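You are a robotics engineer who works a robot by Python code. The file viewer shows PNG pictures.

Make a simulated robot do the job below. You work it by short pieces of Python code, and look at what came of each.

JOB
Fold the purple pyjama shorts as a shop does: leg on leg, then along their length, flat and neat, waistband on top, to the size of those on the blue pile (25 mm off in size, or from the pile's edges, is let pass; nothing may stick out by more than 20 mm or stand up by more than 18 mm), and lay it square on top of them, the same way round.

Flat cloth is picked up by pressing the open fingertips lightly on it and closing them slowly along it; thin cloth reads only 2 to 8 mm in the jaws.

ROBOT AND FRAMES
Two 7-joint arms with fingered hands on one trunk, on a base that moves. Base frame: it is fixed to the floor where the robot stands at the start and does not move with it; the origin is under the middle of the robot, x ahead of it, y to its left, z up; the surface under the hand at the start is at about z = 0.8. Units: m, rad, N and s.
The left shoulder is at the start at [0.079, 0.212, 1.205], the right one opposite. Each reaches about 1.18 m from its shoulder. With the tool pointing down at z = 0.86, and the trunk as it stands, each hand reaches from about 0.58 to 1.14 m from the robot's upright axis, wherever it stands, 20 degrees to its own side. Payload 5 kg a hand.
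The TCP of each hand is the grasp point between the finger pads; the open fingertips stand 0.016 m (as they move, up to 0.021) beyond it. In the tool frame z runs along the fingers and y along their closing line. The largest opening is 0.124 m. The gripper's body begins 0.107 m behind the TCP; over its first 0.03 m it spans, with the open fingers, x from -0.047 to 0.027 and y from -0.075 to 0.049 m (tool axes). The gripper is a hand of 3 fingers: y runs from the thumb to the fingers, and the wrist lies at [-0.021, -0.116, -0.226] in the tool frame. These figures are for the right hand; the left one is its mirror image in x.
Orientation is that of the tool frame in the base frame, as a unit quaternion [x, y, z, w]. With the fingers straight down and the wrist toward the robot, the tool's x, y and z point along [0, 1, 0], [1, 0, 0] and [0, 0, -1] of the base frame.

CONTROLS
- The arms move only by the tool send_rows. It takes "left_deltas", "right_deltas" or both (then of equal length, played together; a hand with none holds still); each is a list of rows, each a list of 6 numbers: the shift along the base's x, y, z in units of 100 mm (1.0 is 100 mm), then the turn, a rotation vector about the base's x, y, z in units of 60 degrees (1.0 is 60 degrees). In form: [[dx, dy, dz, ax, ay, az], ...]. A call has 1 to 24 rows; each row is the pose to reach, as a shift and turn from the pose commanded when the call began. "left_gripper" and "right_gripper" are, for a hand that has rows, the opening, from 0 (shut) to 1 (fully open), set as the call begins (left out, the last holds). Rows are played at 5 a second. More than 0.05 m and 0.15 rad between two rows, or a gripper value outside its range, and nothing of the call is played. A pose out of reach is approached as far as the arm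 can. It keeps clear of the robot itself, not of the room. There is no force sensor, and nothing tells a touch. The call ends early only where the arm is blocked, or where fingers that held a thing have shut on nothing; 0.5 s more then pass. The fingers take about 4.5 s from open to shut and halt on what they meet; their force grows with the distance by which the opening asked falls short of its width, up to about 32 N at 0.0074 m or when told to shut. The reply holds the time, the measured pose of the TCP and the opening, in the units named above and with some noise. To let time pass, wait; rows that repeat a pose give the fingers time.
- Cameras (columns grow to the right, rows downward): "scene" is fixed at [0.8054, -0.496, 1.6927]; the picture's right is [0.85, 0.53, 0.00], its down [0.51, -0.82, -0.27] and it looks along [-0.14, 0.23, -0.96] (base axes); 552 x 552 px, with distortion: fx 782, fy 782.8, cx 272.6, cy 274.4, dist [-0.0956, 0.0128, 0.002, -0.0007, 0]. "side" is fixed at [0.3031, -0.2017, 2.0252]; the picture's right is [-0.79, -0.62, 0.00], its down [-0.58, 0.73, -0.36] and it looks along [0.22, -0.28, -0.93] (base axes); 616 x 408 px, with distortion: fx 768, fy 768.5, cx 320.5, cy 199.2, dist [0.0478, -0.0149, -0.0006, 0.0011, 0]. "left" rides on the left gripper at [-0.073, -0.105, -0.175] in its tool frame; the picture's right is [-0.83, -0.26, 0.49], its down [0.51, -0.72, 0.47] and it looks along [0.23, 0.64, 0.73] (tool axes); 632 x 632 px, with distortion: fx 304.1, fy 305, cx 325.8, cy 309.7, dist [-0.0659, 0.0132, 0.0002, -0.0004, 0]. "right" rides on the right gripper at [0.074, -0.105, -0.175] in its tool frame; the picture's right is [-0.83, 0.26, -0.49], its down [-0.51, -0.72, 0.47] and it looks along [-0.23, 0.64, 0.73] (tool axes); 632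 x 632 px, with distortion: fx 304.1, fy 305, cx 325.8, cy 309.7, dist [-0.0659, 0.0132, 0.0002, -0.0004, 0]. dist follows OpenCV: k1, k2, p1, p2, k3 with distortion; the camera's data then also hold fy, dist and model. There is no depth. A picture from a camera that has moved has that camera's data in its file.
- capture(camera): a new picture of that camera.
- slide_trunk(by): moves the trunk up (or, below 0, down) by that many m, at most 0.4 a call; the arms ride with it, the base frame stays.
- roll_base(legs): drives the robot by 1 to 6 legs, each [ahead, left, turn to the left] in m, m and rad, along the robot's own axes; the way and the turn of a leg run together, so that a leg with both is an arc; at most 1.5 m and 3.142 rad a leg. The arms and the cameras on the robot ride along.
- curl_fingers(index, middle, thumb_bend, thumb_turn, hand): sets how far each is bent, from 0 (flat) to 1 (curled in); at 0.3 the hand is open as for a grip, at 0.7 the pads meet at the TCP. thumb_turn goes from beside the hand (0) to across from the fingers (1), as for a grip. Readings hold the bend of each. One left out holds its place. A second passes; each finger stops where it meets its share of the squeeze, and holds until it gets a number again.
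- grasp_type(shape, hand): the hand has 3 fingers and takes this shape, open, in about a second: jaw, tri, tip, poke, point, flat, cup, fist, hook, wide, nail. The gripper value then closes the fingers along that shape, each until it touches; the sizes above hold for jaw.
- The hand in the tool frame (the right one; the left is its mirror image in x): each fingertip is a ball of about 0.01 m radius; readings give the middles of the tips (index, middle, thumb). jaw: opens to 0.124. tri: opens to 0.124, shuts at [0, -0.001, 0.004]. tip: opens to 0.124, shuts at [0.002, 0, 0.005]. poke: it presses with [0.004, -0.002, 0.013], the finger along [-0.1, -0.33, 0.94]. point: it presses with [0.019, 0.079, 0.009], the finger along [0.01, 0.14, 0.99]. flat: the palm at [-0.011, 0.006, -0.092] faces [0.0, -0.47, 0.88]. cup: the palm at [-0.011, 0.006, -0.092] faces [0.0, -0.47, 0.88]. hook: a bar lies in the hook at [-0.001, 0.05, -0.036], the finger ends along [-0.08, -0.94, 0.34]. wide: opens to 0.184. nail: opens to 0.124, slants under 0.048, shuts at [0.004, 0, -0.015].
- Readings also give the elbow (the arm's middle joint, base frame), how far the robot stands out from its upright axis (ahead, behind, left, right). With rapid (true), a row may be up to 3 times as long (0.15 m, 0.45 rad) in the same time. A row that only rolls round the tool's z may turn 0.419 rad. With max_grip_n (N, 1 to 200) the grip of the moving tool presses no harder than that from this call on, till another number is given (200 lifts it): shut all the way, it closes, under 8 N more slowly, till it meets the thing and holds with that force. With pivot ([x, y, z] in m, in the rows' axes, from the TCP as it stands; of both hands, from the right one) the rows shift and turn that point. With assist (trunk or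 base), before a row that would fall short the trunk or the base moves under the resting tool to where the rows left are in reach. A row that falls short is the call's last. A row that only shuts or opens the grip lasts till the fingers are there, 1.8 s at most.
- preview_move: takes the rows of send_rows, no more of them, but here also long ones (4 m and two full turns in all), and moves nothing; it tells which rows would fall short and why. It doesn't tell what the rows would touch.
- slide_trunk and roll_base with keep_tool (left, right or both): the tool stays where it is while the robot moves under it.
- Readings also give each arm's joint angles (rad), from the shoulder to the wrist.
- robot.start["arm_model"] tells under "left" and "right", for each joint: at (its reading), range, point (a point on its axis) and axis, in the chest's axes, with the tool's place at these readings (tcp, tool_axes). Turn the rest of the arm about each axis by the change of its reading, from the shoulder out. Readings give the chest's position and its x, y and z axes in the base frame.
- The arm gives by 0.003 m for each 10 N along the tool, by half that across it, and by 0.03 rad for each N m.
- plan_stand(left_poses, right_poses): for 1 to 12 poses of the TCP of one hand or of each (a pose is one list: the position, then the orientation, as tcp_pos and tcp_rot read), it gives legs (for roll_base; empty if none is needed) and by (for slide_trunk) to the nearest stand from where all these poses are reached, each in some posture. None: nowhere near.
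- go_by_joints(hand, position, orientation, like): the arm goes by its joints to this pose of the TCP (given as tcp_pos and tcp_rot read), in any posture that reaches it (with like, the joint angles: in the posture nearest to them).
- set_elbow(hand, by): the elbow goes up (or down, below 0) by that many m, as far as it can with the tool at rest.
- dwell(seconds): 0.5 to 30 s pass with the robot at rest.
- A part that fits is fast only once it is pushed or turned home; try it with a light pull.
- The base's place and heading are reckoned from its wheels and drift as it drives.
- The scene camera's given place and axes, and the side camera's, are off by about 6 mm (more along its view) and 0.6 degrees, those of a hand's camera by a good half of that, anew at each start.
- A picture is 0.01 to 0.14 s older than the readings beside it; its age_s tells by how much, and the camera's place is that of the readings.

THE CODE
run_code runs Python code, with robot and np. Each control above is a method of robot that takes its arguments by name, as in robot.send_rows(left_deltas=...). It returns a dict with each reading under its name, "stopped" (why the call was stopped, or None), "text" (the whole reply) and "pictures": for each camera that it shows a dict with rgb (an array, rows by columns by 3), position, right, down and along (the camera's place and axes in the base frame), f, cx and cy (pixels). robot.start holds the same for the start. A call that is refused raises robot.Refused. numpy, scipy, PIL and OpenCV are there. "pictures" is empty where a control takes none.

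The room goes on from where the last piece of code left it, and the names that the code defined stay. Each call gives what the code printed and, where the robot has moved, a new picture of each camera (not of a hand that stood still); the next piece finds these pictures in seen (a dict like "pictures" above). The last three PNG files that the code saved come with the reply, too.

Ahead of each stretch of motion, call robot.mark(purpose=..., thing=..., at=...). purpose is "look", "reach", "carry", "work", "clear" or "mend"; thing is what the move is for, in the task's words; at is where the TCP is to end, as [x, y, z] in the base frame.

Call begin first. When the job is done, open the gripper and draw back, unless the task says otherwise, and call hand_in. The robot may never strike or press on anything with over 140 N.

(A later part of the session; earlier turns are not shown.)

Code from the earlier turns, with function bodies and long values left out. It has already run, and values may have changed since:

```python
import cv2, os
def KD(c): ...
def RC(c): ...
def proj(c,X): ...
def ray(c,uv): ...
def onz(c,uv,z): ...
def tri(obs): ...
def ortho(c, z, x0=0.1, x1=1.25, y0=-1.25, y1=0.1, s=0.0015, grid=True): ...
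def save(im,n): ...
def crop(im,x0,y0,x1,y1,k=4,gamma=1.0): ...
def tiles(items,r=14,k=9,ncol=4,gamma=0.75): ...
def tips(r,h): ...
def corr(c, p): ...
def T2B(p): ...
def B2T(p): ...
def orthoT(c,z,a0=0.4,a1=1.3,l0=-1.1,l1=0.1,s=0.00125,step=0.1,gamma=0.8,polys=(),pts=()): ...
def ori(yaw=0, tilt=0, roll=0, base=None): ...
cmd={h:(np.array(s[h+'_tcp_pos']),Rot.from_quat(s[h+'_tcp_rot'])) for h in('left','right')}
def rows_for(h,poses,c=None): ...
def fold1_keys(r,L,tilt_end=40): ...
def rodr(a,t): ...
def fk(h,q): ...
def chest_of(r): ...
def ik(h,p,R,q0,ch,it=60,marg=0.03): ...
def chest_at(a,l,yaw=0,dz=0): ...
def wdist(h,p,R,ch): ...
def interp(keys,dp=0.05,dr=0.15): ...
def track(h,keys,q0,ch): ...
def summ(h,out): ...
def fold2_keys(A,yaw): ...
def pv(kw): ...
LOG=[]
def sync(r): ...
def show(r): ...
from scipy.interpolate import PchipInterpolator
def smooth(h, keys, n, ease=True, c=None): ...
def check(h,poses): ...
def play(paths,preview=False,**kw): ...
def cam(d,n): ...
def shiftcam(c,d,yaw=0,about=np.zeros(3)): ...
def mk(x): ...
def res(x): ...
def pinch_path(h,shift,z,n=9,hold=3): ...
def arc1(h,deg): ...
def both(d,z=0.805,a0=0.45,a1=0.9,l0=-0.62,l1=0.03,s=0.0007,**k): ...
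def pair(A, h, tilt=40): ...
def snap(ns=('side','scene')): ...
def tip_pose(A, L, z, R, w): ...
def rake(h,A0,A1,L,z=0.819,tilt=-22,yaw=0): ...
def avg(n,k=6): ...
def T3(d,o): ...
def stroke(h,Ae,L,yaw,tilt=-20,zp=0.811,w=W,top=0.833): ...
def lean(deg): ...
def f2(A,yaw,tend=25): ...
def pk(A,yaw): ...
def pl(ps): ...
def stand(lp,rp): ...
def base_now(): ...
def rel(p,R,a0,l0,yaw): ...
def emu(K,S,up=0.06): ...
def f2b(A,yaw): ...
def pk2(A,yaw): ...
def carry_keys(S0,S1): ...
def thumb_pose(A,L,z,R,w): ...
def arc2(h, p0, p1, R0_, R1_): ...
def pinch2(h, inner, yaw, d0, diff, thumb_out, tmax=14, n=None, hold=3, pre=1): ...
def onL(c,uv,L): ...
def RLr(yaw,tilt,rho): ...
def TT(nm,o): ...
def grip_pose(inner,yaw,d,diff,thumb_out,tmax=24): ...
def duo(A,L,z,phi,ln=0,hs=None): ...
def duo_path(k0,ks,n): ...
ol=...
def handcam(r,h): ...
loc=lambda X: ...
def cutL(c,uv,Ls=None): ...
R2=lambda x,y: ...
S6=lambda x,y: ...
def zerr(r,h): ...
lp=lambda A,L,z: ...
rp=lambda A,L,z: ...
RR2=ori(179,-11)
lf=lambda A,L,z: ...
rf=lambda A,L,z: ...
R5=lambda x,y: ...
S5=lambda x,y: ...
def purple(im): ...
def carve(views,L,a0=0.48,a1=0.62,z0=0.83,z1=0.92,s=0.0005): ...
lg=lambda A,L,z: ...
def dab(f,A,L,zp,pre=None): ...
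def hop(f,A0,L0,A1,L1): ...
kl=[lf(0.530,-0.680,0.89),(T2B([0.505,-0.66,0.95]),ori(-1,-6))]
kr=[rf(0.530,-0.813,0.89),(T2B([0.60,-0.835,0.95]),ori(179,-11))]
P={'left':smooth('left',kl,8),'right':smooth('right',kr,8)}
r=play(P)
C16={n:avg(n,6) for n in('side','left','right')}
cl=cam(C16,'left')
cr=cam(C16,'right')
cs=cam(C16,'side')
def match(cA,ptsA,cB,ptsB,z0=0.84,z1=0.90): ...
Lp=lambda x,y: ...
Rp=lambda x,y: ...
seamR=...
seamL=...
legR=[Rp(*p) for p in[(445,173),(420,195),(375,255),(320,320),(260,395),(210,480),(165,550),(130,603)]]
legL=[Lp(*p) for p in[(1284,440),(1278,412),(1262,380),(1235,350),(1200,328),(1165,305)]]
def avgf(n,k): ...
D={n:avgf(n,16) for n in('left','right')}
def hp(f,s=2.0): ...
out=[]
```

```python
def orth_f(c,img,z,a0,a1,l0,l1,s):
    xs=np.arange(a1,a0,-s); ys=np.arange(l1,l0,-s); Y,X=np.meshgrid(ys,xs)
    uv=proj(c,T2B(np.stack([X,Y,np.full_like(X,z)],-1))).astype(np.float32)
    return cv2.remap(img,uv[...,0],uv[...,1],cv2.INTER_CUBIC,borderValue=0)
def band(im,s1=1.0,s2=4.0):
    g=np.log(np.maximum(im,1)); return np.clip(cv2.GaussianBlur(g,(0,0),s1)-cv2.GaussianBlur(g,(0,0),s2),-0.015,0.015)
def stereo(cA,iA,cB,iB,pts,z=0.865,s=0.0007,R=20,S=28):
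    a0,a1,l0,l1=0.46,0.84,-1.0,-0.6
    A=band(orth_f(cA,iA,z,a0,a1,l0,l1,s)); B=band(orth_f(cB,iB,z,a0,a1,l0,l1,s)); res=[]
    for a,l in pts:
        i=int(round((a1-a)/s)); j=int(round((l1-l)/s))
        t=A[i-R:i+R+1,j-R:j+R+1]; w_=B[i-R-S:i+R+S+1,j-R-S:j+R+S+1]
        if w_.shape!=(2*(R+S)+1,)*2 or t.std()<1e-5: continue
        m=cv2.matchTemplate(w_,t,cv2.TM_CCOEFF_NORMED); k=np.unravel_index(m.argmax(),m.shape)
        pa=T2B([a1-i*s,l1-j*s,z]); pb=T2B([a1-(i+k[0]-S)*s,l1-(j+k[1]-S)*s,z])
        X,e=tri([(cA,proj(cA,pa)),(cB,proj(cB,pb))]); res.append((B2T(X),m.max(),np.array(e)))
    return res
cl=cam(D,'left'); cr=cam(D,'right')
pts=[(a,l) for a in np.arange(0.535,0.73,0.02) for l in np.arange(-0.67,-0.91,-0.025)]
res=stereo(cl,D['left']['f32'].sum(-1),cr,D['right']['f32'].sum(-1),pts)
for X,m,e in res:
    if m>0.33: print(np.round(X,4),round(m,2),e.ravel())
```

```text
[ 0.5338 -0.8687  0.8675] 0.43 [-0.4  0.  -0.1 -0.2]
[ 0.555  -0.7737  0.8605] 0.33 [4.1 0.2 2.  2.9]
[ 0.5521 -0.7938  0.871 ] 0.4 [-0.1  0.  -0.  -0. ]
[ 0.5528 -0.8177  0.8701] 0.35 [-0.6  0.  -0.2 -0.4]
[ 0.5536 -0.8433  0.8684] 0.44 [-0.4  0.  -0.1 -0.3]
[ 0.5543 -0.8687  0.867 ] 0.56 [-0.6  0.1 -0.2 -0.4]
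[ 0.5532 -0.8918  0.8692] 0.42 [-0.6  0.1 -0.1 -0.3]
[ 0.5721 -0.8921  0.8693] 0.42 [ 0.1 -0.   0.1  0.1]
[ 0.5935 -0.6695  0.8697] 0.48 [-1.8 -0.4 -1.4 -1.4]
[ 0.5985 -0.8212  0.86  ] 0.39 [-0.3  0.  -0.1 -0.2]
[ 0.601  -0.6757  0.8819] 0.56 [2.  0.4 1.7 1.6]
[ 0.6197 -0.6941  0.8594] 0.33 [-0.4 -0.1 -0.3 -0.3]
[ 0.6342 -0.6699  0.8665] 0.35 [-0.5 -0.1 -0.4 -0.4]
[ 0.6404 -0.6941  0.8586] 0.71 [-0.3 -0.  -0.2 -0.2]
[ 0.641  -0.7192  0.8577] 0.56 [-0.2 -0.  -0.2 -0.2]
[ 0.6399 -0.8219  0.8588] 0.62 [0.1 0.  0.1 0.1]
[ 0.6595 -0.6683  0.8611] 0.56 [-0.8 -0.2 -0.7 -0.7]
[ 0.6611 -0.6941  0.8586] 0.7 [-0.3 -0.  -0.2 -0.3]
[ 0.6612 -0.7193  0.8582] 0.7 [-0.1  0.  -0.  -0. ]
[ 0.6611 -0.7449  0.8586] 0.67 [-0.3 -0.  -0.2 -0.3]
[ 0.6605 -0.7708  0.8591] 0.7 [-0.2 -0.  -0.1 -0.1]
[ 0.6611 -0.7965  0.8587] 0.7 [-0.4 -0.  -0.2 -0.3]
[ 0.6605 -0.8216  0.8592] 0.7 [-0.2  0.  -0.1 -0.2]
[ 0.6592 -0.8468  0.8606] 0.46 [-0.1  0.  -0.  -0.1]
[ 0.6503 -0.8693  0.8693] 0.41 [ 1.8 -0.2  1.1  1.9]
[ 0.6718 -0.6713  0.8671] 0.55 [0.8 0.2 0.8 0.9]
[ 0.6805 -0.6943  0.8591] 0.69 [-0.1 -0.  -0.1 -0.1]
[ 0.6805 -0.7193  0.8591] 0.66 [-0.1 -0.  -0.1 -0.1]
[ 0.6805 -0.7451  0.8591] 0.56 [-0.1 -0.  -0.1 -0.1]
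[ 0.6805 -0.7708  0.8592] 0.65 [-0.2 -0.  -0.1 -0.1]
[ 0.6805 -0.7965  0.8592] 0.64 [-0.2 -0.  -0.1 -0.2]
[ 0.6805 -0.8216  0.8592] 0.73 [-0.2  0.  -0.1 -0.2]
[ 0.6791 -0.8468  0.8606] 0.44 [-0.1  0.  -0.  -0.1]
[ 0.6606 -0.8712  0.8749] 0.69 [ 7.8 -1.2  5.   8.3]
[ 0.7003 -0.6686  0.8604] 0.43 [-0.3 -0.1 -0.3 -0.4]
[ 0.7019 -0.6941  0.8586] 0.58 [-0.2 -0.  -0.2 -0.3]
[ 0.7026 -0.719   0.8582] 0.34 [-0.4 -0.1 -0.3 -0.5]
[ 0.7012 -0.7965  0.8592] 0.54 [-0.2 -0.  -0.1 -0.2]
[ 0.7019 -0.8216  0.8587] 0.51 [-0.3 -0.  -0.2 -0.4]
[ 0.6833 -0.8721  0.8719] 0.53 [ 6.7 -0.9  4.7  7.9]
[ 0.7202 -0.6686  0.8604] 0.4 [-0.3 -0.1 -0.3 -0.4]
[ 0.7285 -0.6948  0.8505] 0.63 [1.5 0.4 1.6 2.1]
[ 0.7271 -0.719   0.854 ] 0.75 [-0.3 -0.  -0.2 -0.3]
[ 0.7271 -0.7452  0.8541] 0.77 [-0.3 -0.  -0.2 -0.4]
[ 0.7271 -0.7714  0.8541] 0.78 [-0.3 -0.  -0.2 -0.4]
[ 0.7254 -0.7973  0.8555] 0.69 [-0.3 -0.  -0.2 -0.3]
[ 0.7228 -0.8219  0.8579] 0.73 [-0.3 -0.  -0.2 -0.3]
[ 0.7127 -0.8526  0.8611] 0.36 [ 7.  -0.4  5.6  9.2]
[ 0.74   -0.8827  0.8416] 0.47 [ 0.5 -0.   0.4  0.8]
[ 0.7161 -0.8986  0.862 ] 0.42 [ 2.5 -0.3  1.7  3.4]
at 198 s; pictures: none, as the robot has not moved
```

```python
kr=[(T2B([0.598,-0.895,0.93]),RR2),rf(0.561,-0.921,0.89),rf(0.560,-0.922,0.8625)]
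Pr=smooth('right',kr,10)
kl=[(T2B([0.515,-0.60,0.96]),ori(-1,-3))]
Pl=smooth('left',kl,10)
P={'left':Pl,'right':Pr}
play(P,True)
r=LOG[-1]; ch=(np.array(r['chest position']),np.array(r['chest axes']).T)
o=track('right',Pr,r['right_joint angles'],ch); print([np.round(B2T(x[2][3]),3).tolist() for x in o[::3]])
robot.mark(purpose='work',thing='cross fold of the purple pyjama shorts',at=[float(x) for x in Pr[-1][0]])
r=play(P); show(r); print(np.round(B2T(tips(r,'right')),4))
D2={n:avgf(n,16) for n in('left',)}; D2['right']=avg('right',4); D2['side']=avg('side',6)
save(crop(D2['left']['rgb'],232,60,632,440,3,0.7),'a.png')
save(crop(D2['right']['rgb'],130,260,560,632,2.6,0.6),'b.png')
c2l=cam(D2,'left'); print(B2T(np.array(c2l['position'])))
pts=[(a,l) for a in (0.525,0.535,0.545,0.555,0.57,0.585,0.6,0.63,0.66) for l in np.arange(-0.67,-0.84,-0.025)]
res=stereo(cl,D['left']['f32'].sum(-1),c2l,D2['left']['f32'].sum(-1),pts,R=14,S=12)
for X,m,e in res:
    if m>0.4: print(np.round(X,4),round(m,2),e.ravel())
```

```text
{'left': array([0.008, 0.007]), 'right': array([0.018, 0.   ])} every row is in reach
[[0.705, -1.263, 1.191], [0.698, -1.306, 1.186], [0.688, -1.343, 1.173], [0.687, -1.343, 1.162]]
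t 200.1 stopped None base [-0.2369, -1.0494, 0.296] chest [-0.1778, -1.0301, 1.2145]
left T [ 0.515  -0.6002  0.9601] err mm [ 0.  -0.2  0.1] rot err [ 0.04  0.12 -0.21] w 0.0524 bend [0.53, 0.53, 0.53, 1.0]
    tips [[-0.0092, 0.036, 0.0049], [0.0157, 0.0356, 0.0056], [0.0005, -0.0376, 0.0037]] q [2.115, 1.044, -1.63, 2.168, 1.222, -1.035, 0.639]
right T [ 0.5947 -0.9234  0.8759] err mm [-0.6 -0.8  1.4] rot err [ 0.11  0.02 -0.11] w 0.0528 bend [0.53, 0.54, 0.52, 1.0]
    tips [[0.0082, 0.0358, 0.005], [-0.0157, 0.035, 0.0053], [-0.0001, -0.0368, 0.0032]] q [1.969, 0.922, -1.618, 2.047, 1.895, -1.421, -1.477]
[[ 0.5604 -0.9309  0.8642]
 [ 0.5617 -0.907   0.8641]
 [ 0.6315 -0.924   0.8798]]
[ 0.41951593 -0.67126736  1.13876232]
[ 0.5241 -0.6707  0.8682] 0.75 [-0.2 -0.3  0.2  0.4]
[ 0.5229 -0.696   0.8711] 0.78 [-0.2 -0.3  0.2  0.4]
[ 0.523  -0.7199  0.871 ] 0.61 [-0.2 -0.3  0.2  0.4]
[ 0.523  -0.7446  0.871 ] 0.75 [-0.2 -0.3  0.2  0.4]
[ 0.523  -0.7693  0.8709] 0.83 [-0.2 -0.3  0.2  0.4]
[ 0.5243 -0.7947  0.8677] 0.85 [-0.2 -0.3  0.2  0.4]
[ 0.5231 -0.8179  0.8707] 0.82 [-0.3 -0.3  0.2  0.4]
[ 0.5325 -0.6714  0.8712] 0.79 [-0.2 -0.3  0.2  0.4]
[ 0.5325 -0.696   0.8711] 0.79 [-0.2 -0.3  0.2  0.4]
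[ 0.5326 -0.7199  0.871 ] 0.78 [-0.2 -0.3  0.2  0.4]
[ 0.5313 -0.7444  0.874 ] 0.63 [-0.2 -0.3  0.2  0.4]
[ 0.5326 -0.7693  0.8709] 0.79 [-0.2 -0.3  0.2  0.4]
[ 0.5327 -0.7939  0.8708] 0.76 [-0.2 -0.3  0.2  0.4]
[ 0.5333 -0.8182  0.8701] 0.7 [-0.4 -0.6  0.5  0.7]
[ 0.5428 -0.6714  0.8712] 0.73 [-0.2 -0.3  0.2  0.4]
[ 0.5428 -0.696   0.8711] 0.74 [-0.2 -0.3  0.2  0.4]
[ 0.5428 -0.7199  0.871 ] 0.68 [-0.2 -0.3  0.2  0.4]
[ 0.5415 -0.7444  0.8739] 0.73 [-0.2 -0.3  0.2  0.4]
[ 0.5415 -0.7688  0.8739] 0.78 [-0.2 -0.3  0.2  0.4]
[ 0.5415 -0.7932  0.8738] 0.65 [-0.2 -0.3  0.2  0.4]
[ 0.5422 -0.8172  0.8731] 0.66 [-0.4 -0.6  0.4  0.7]
[ 0.5523 -0.6714  0.8712] 0.69 [-0.2 -0.3  0.2  0.3]
[ 0.5524 -0.696   0.8711] 0.71 [-0.2 -0.3  0.2  0.3]
[ 0.5524 -0.7199  0.871 ] 0.7 [-0.2 -0.3  0.2  0.4]
[ 0.5505 -0.7444  0.8742] 0.72 [-0.1 -0.   0.   0.1]
[ 0.551  -0.7688  0.8738] 0.58 [-0.2 -0.3  0.2  0.4]
[ 0.551  -0.7932  0.8737] 0.73 [-0.2 -0.3  0.2  0.4]
[ 0.5511 -0.817   0.8737] 0.61 [-0.2 -0.3  0.2  0.4]
[ 0.5684 -0.6707  0.8682] 0.73 [-0.2 -0.3  0.1  0.3]
[ 0.5667 -0.696   0.8711] 0.71 [-0.2 -0.3  0.2  0.3]
[ 0.5685 -0.7198  0.8679] 0.73 [-0.2 -0.3  0.2  0.3]
[ 0.5669 -0.7446  0.8709] 0.59 [-0.2 -0.3  0.2  0.3]
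[ 0.5669 -0.7693  0.8708] 0.5 [-0.2 -0.3  0.2  0.3]
[ 0.567  -0.794   0.8707] 0.64 [-0.2 -0.3  0.2  0.3]
[ 0.5836 -0.6707  0.8682] 0.55 [-0.2 -0.2  0.1  0.3]
[ 0.5837 -0.6956  0.868 ] 0.62 [-0.2 -0.2  0.1  0.3]
[ 0.5837 -0.7198  0.8679] 0.59 [-0.2 -0.2  0.1  0.3]
[ 0.5838 -0.7448  0.8678] 0.6 [-0.2 -0.2  0.1  0.3]
[ 0.5859 -0.7702  0.8645] 0.51 [-0.2 -0.2  0.1  0.3]
[ 0.5872 -0.796   0.8617] 0.5 [-0.  0. -0.  0.]
[ 0.5872 -0.8208  0.8617] 0.47 [-0.  0. -0.  0.]
[ 0.5978 -0.6707  0.8681] 0.51 [-0.  0. -0.  0.]
[ 0.6003 -0.6952  0.8649] 0.65 [-0.1 -0.2  0.1  0.3]
[ 0.6004 -0.7197  0.8648] 0.61 [-0.1 -0.2  0.1  0.3]
[ 0.6026 -0.7451  0.8614] 0.62 [-0.1 -0.2  0.1  0.3]
[ 0.602  -0.7705  0.8618] 0.58 [-0.  0. -0.  0.]
[ 0.6029 -0.7963  0.861 ] 0.6 [-0.1 -0.2  0.1  0.3]
[ 0.6021 -0.8208  0.8617] 0.48 [-0.  0. -0.  0.]
[ 0.6279 -0.6707  0.8681] 0.49 [-0.1 -0.2  0.1  0.3]
[ 0.6329 -0.6947  0.8617] 0.65 [-0.1 -0.2  0.1  0.2]
[ 0.633  -0.7195  0.8615] 0.62 [-0.1 -0.2  0.1  0.2]
[ 0.6331 -0.7451  0.8614] 0.53 [-0.1 -0.2  0.1  0.2]
[ 0.6333 -0.7707  0.8612] 0.54 [-0.1 -0.2  0.1  0.2]
[ 0.6334 -0.7963  0.861 ] 0.62 [-0.1 -0.2  0.1  0.2]
[ 0.6325 -0.8208  0.8617] 0.63 [-0.  0. -0.  0.]
[ 0.6604 -0.67    0.865 ] 0.69 [-0.1 -0.2  0.1  0.2]
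[ 0.6634 -0.6947  0.8617] 0.72 [-0.1 -0.1  0.1  0.2]
[ 0.6635 -0.7195  0.8615] 0.61 [-0.1 -0.1  0.1  0.2]
[ 0.6637 -0.7451  0.8614] 0.69 [-0.1 -0.2  0.1  0.2]
[ 0.6638 -0.7707  0.8612] 0.7 [-0.1 -0.2  0.1  0.2]
[ 0.6611 -0.7955  0.8643] 0.64 [-0.1 -0.2  0.1  0.2]
[ 0.6601 -0.8198  0.865 ] 0.65 [-0.  0. -0.  0.]
at 200 s; pictures: scene, right, left, side, a.png, b.png
```

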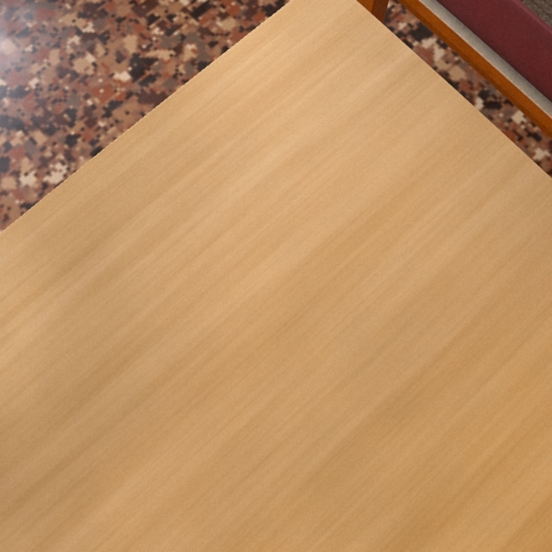

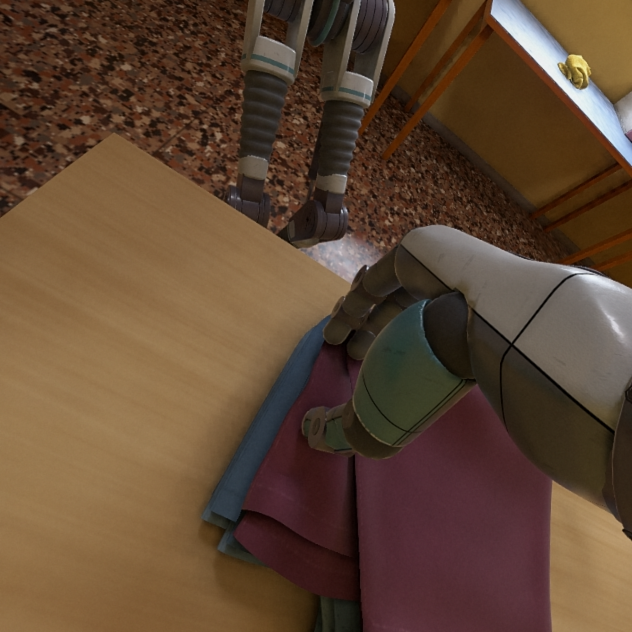

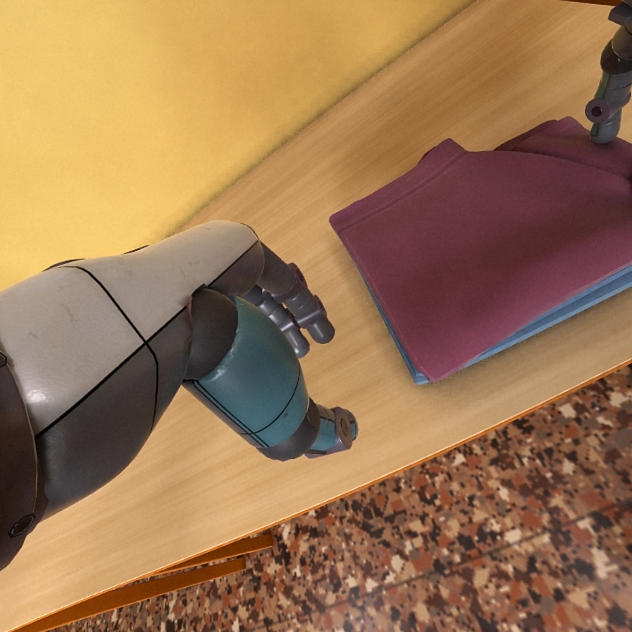

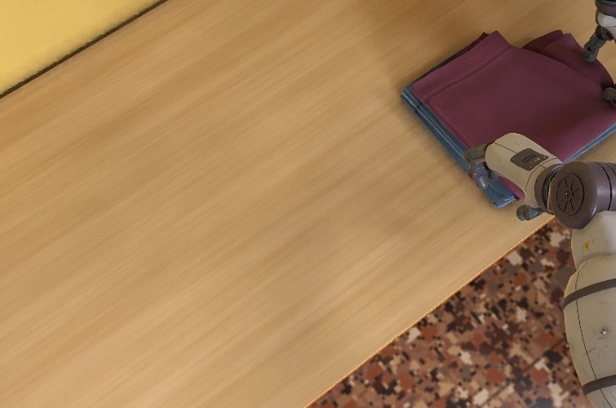

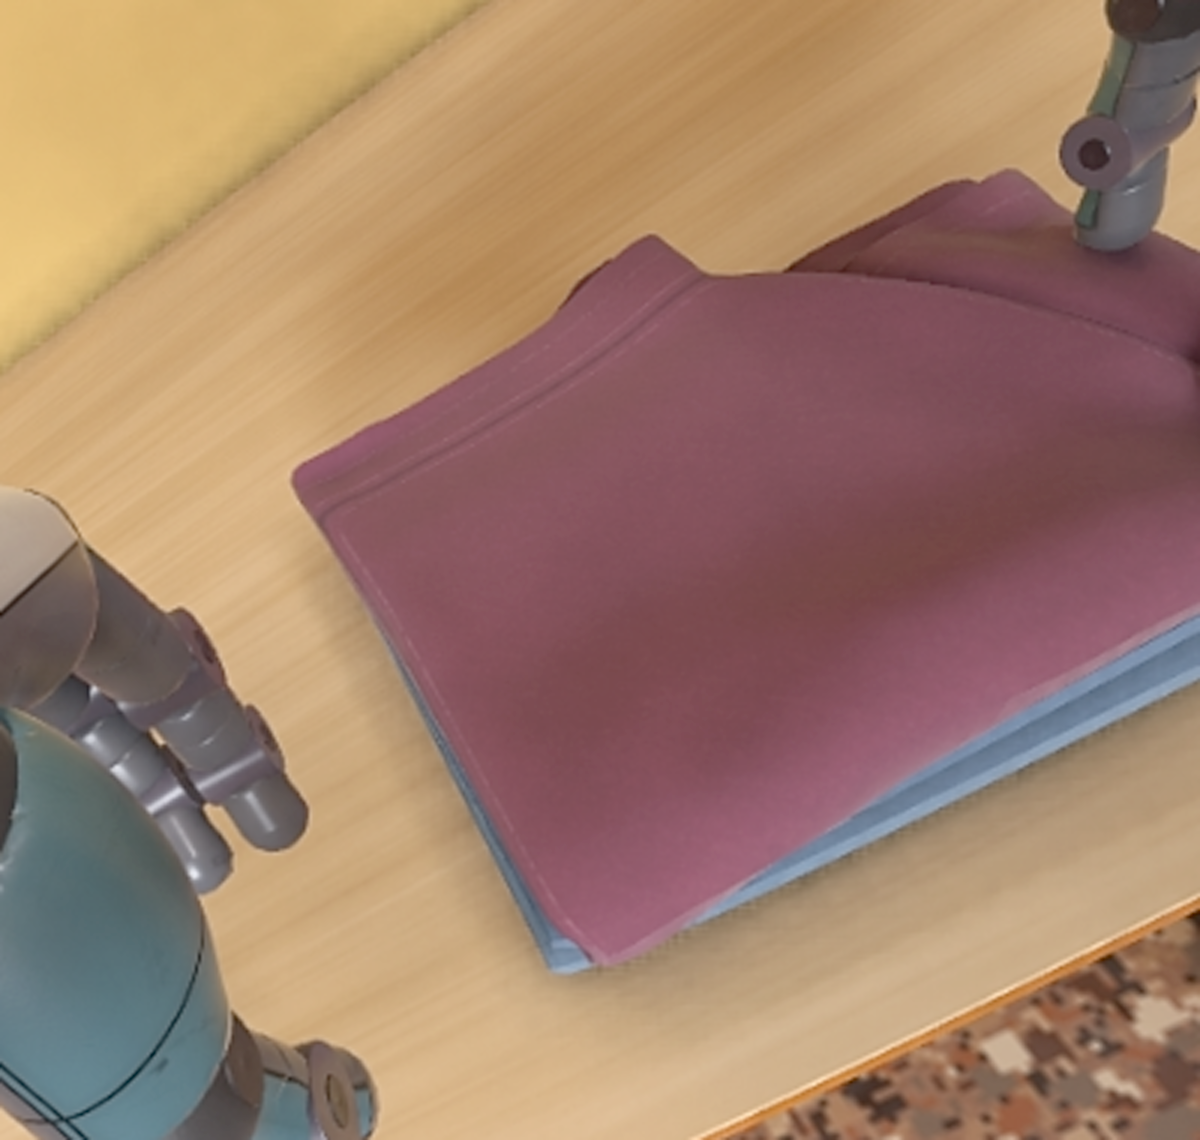

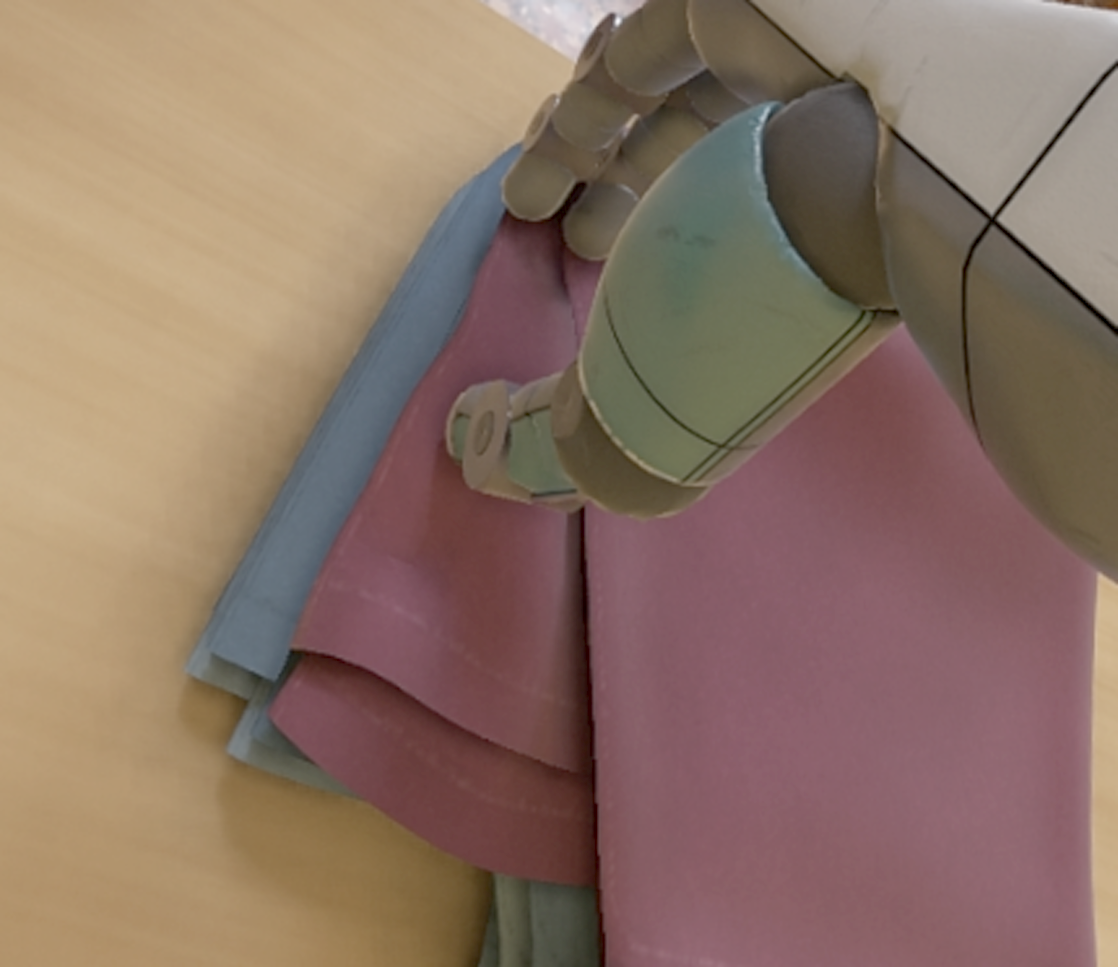

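```python
Pr=[rf(0.560,-0.922,0.876),rf(0.556,-0.913,0.893),rf(0.547,-0.887,0.901),rf(0.536,-0.855,0.902),rf(0.527,-0.826,0.899)]+dab(rf,0.525,-0.815,0.863)+hop(rf,0.525,-0.815,0.525,-0.765)+dab(rf,0.525,-0.765,0.863)
play({'right':Pr},True)
for p,R in Pr[-1:]:
    c=cmd['left'][0]+cmd['left'][1].apply([-0.073,-0.105,-0.175]); print(np.round(R.inv().apply(c-p),3))
robot.mark(purpose='work',thing='cross fold of the purple pyjama shorts',at=[float(x) for x in Pr[-1][0]])
r=play({'right':Pr}); show(r); print(np.round(B2T(tips(r,'right')),4))
D3={n:avg(n,4) for n in('left','right','side')}
save(crop(D3['left']['rgb'],232,60,632,440,3,0.7),'a.png')
```

```text
{'right': array([0.034, 0.   ])} every row is in reach
[-0.092  0.091 -0.288]
t 204.5 stopped None base [-0.2369, -1.0494, 0.296] chest [-0.1779, -1.0305, 1.2165]
left T [ 0.515  -0.6006  0.9604] err mm [ 0.  -0.6  0.4] rot err [-0.05  0.19 -0.21] w 0.0524 bend [0.53, 0.53, 0.53, 1.0]
    tips [[-0.0092, 0.036, 0.0049], [0.0157, 0.0356, 0.0056], [0.0005, -0.0376, 0.0037]] q [2.11, 1.042, -1.634, 2.168, 1.218, -1.033, 0.639]
right T [ 0.5609 -0.7664  0.8768] err mm [ 0.6 -0.7  1.8] rot err [-0.05  0.01 -0.19] w 0.0528 bend [0.54, 0.54, 0.52, 1.0]
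    tips [[0.0082, 0.0348, 0.0036], [-0.0157, 0.035, 0.0053], [-0.0001, -0.0368, 0.0032]] q [1.97, 0.579, -1.607, 1.824, 1.895, -1.389, -1.361]
[[ 0.5273 -0.7739  0.8666]
 [ 0.5279 -0.75    0.8649]
 [ 0.5976 -0.767   0.8807]]
at 204 s; pictures: scene, right, side, a.png
```

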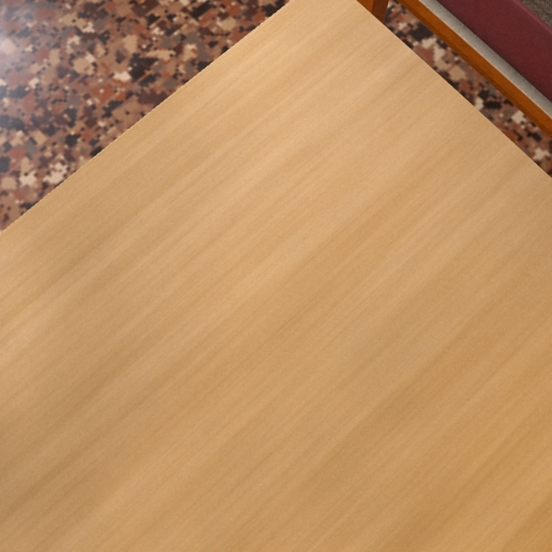

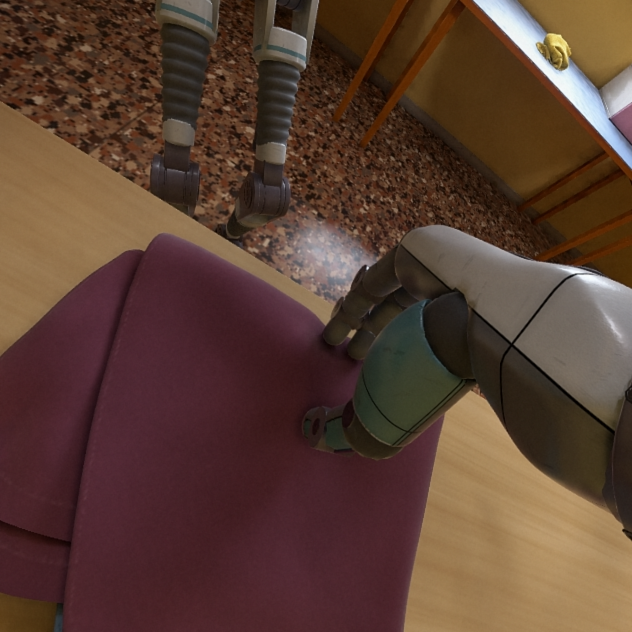

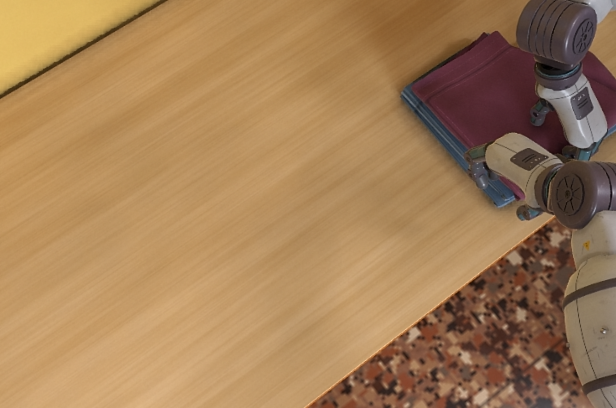

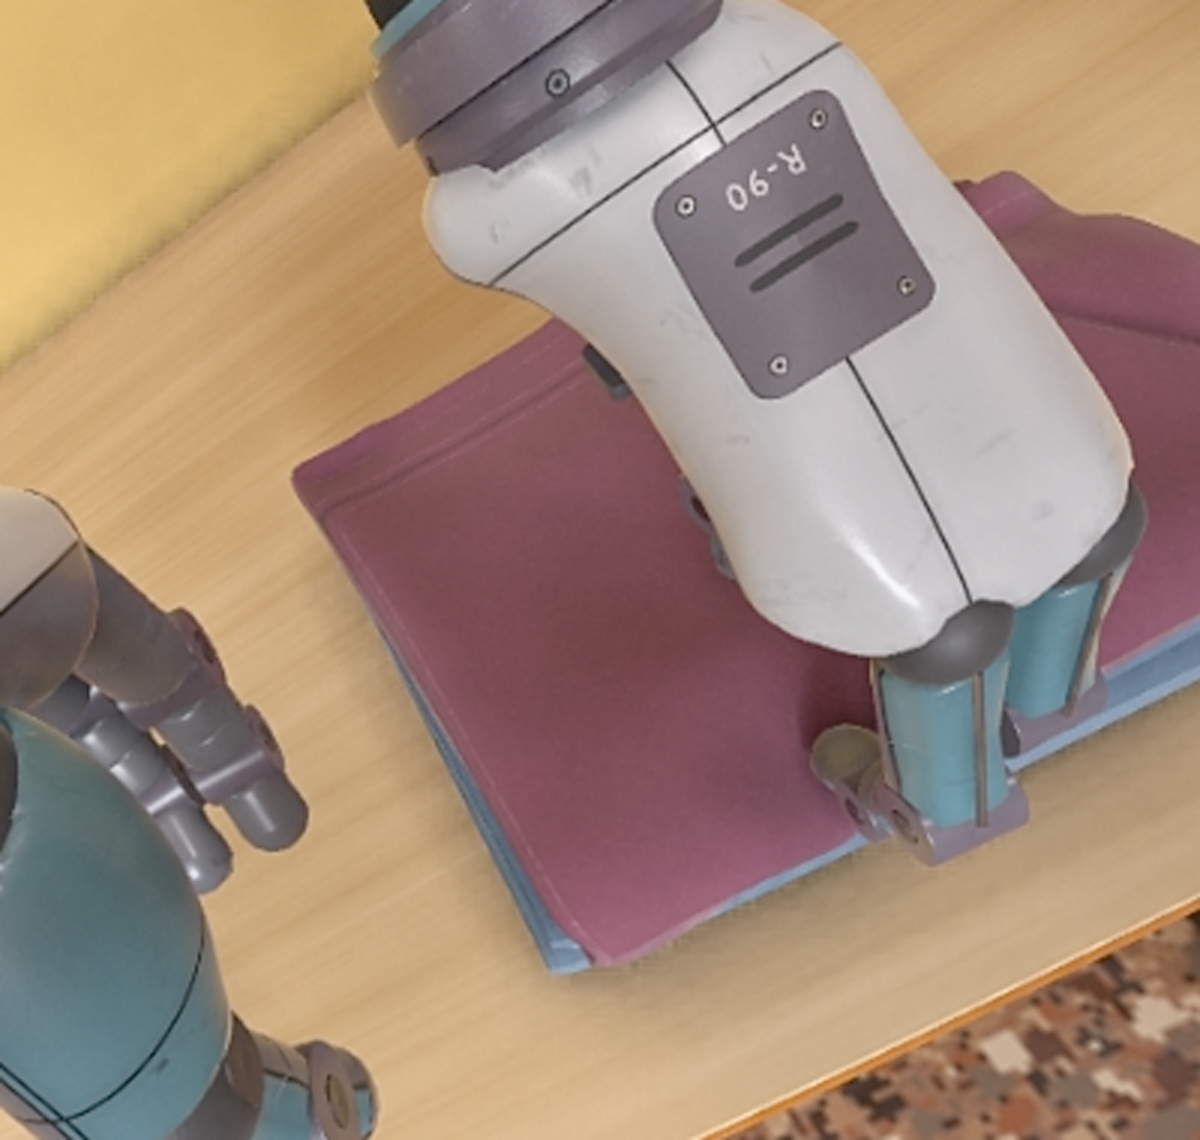

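```python
def virt(name,pose,ref):
    c=dict(cam(ref,name)); p0,R0_=cmd[name]; p,R=pose; dR=R*R0_.inv()
    c['position']=p+dR.apply(np.array(c['position'])-p0)
    for k in('right','down','along'): c[k]=dR.apply(np.array(c[k]))
    return c
ims=[]
base=D3['right']['rgb']
cands=[(0.62,-0.76,1.02,179,-11),(0.56,-0.74,1.02,179,-11),(0.60,-0.78,1.02,165,-11),(0.55,-0.80,1.02,179,-20),(0.66,-0.72,1.02,179,-5),(0.58,-0.76,1.04,160,-18)]
for A,L,z,y,t in cands:
    c=virt('right',(T2B([A,L,z]),ori(y,t)),D3); im=base.copy()
    q=proj(c,T2B(np.c_[ol,np.full(len(ol),0.86)])); cv2.polylines(im,[np.round(q).astype(np.int32)],True,(0,255,0),2)
    cv2.putText(im,str((A,L,z,y,t)),(5,620),0,0.7,(255,255,255),2); ims.append(cv2.resize(im,None,fx=0.7,fy=0.7))
save(np.vstack([np.hstack(ims[:3]),np.hstack(ims[3:])]),'a.png')
```

```text
at 204 s; pictures: a.png
```

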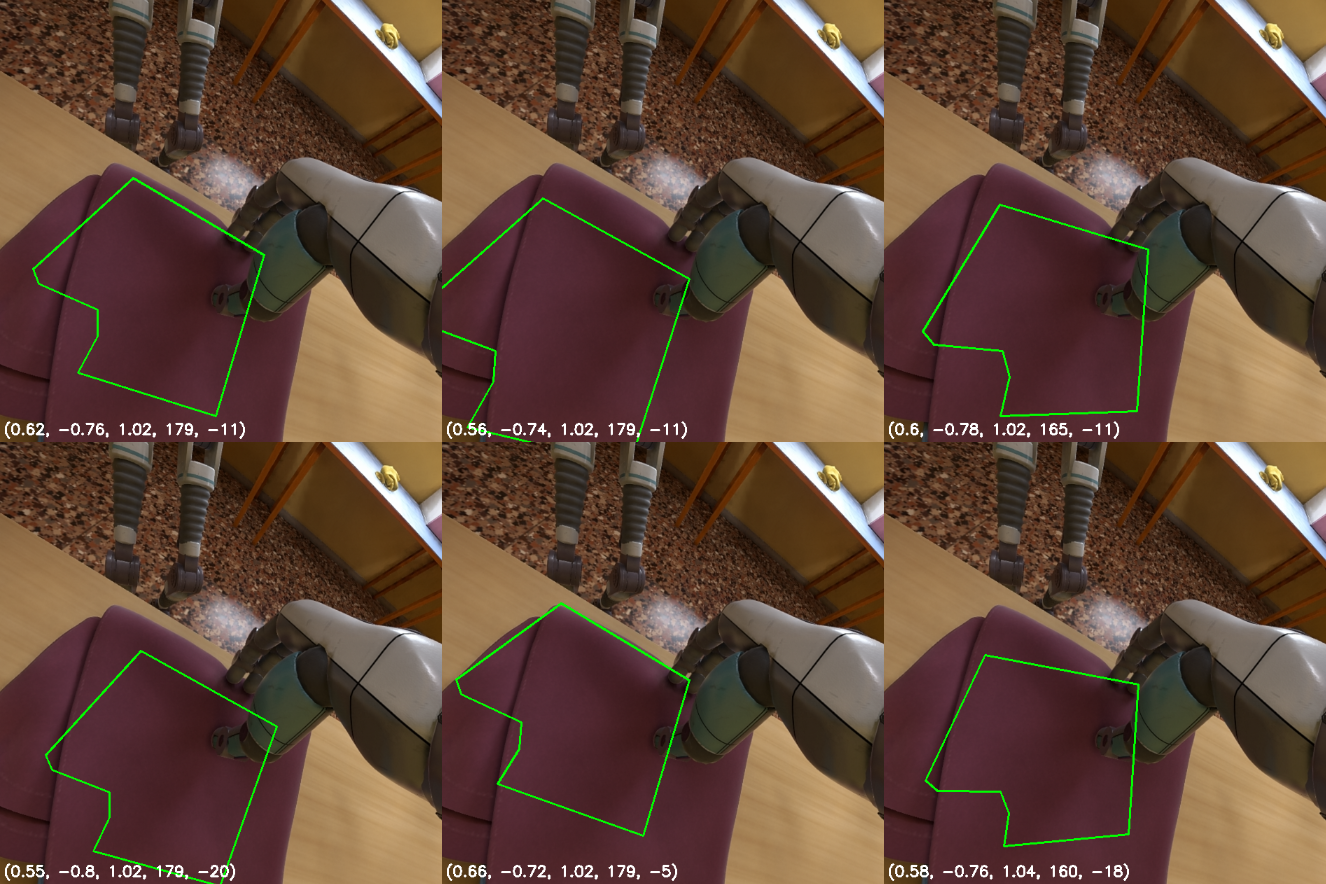

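```python
Pr=smooth('right',[rf(0.525,-0.765,0.90),(T2B([0.60,-0.765,1.02]),ori(179,-11))],12)
Pl=smooth('left',[(T2B([0.505,-0.585,1.01]),ori(-1,-3))],12)
P={'left':Pl,'right':Pr}
play(P,True)
robot.mark(purpose='clear',thing='purple pyjama shorts',at=[float(x) for x in Pr[-1][0]])
r=play(P,left_gripper=1.0,right_gripper=1.0); show(r)
E={n:avgf(n,20) for n in('left','right')}; E['side']=avg('side',8)
el=cam(E,'left'); er=cam(E,'right')
save(np.hstack([orthoT(el,0.859,0.47,0.83,-0.99,-0.60,0.0005,0.02,0.65,polys=[ol]),orthoT(er,0.859,0.47,0.83,-0.99,-0.60,0.0005,0.02,0.65,polys=[ol])]),'a.png')
save(crop(E['right']['rgb'],20,220,420,632,3,0.6),'b.png')
save(crop(E['left']['rgb'],282,100,632,440,3.5,0.7),'c.png')
```

```text
{'left': array([0.005, 0.   ]), 'right': array([0.016, 0.   ])} every row is in reach
t 207.4 stopped None base [-0.2369, -1.0494, 0.296] chest [-0.1774, -1.0303, 1.2145]
left T [ 0.5045 -0.5853  1.0103] err mm [-0.5 -0.3  0.3] rot err [-0.05  0.19 -0.21] w 0.1182 bend [0.3, 0.3, 0.33, 0.98]
    tips [[-0.0089, 0.0716, 0.0045], [0.0162, 0.0706, 0.0055], [0.0, -0.0733, 0.0019]] q [2.173, 1.08, -1.58, 2.166, 1.333, -1.089, 0.571]
right T [ 0.6005 -0.766   1.0196] err mm [ 0.5 -1.  -0.4] rot err [ 0.04 -0.07 -0.12] w 0.1227 bend [0.32, 0.3, 0.3, 0.97]
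    tips [[0.0095, 0.067, 0.0044], [-0.016, 0.0713, 0.0059], [0.0003, -0.0731, 0.0016]] q [2.133, 0.59, -1.503, 1.756, 2.066, -1.564, -1.368]
at 207 s; pictures: scene, right, left, side, a.png, b.png, c.png
```

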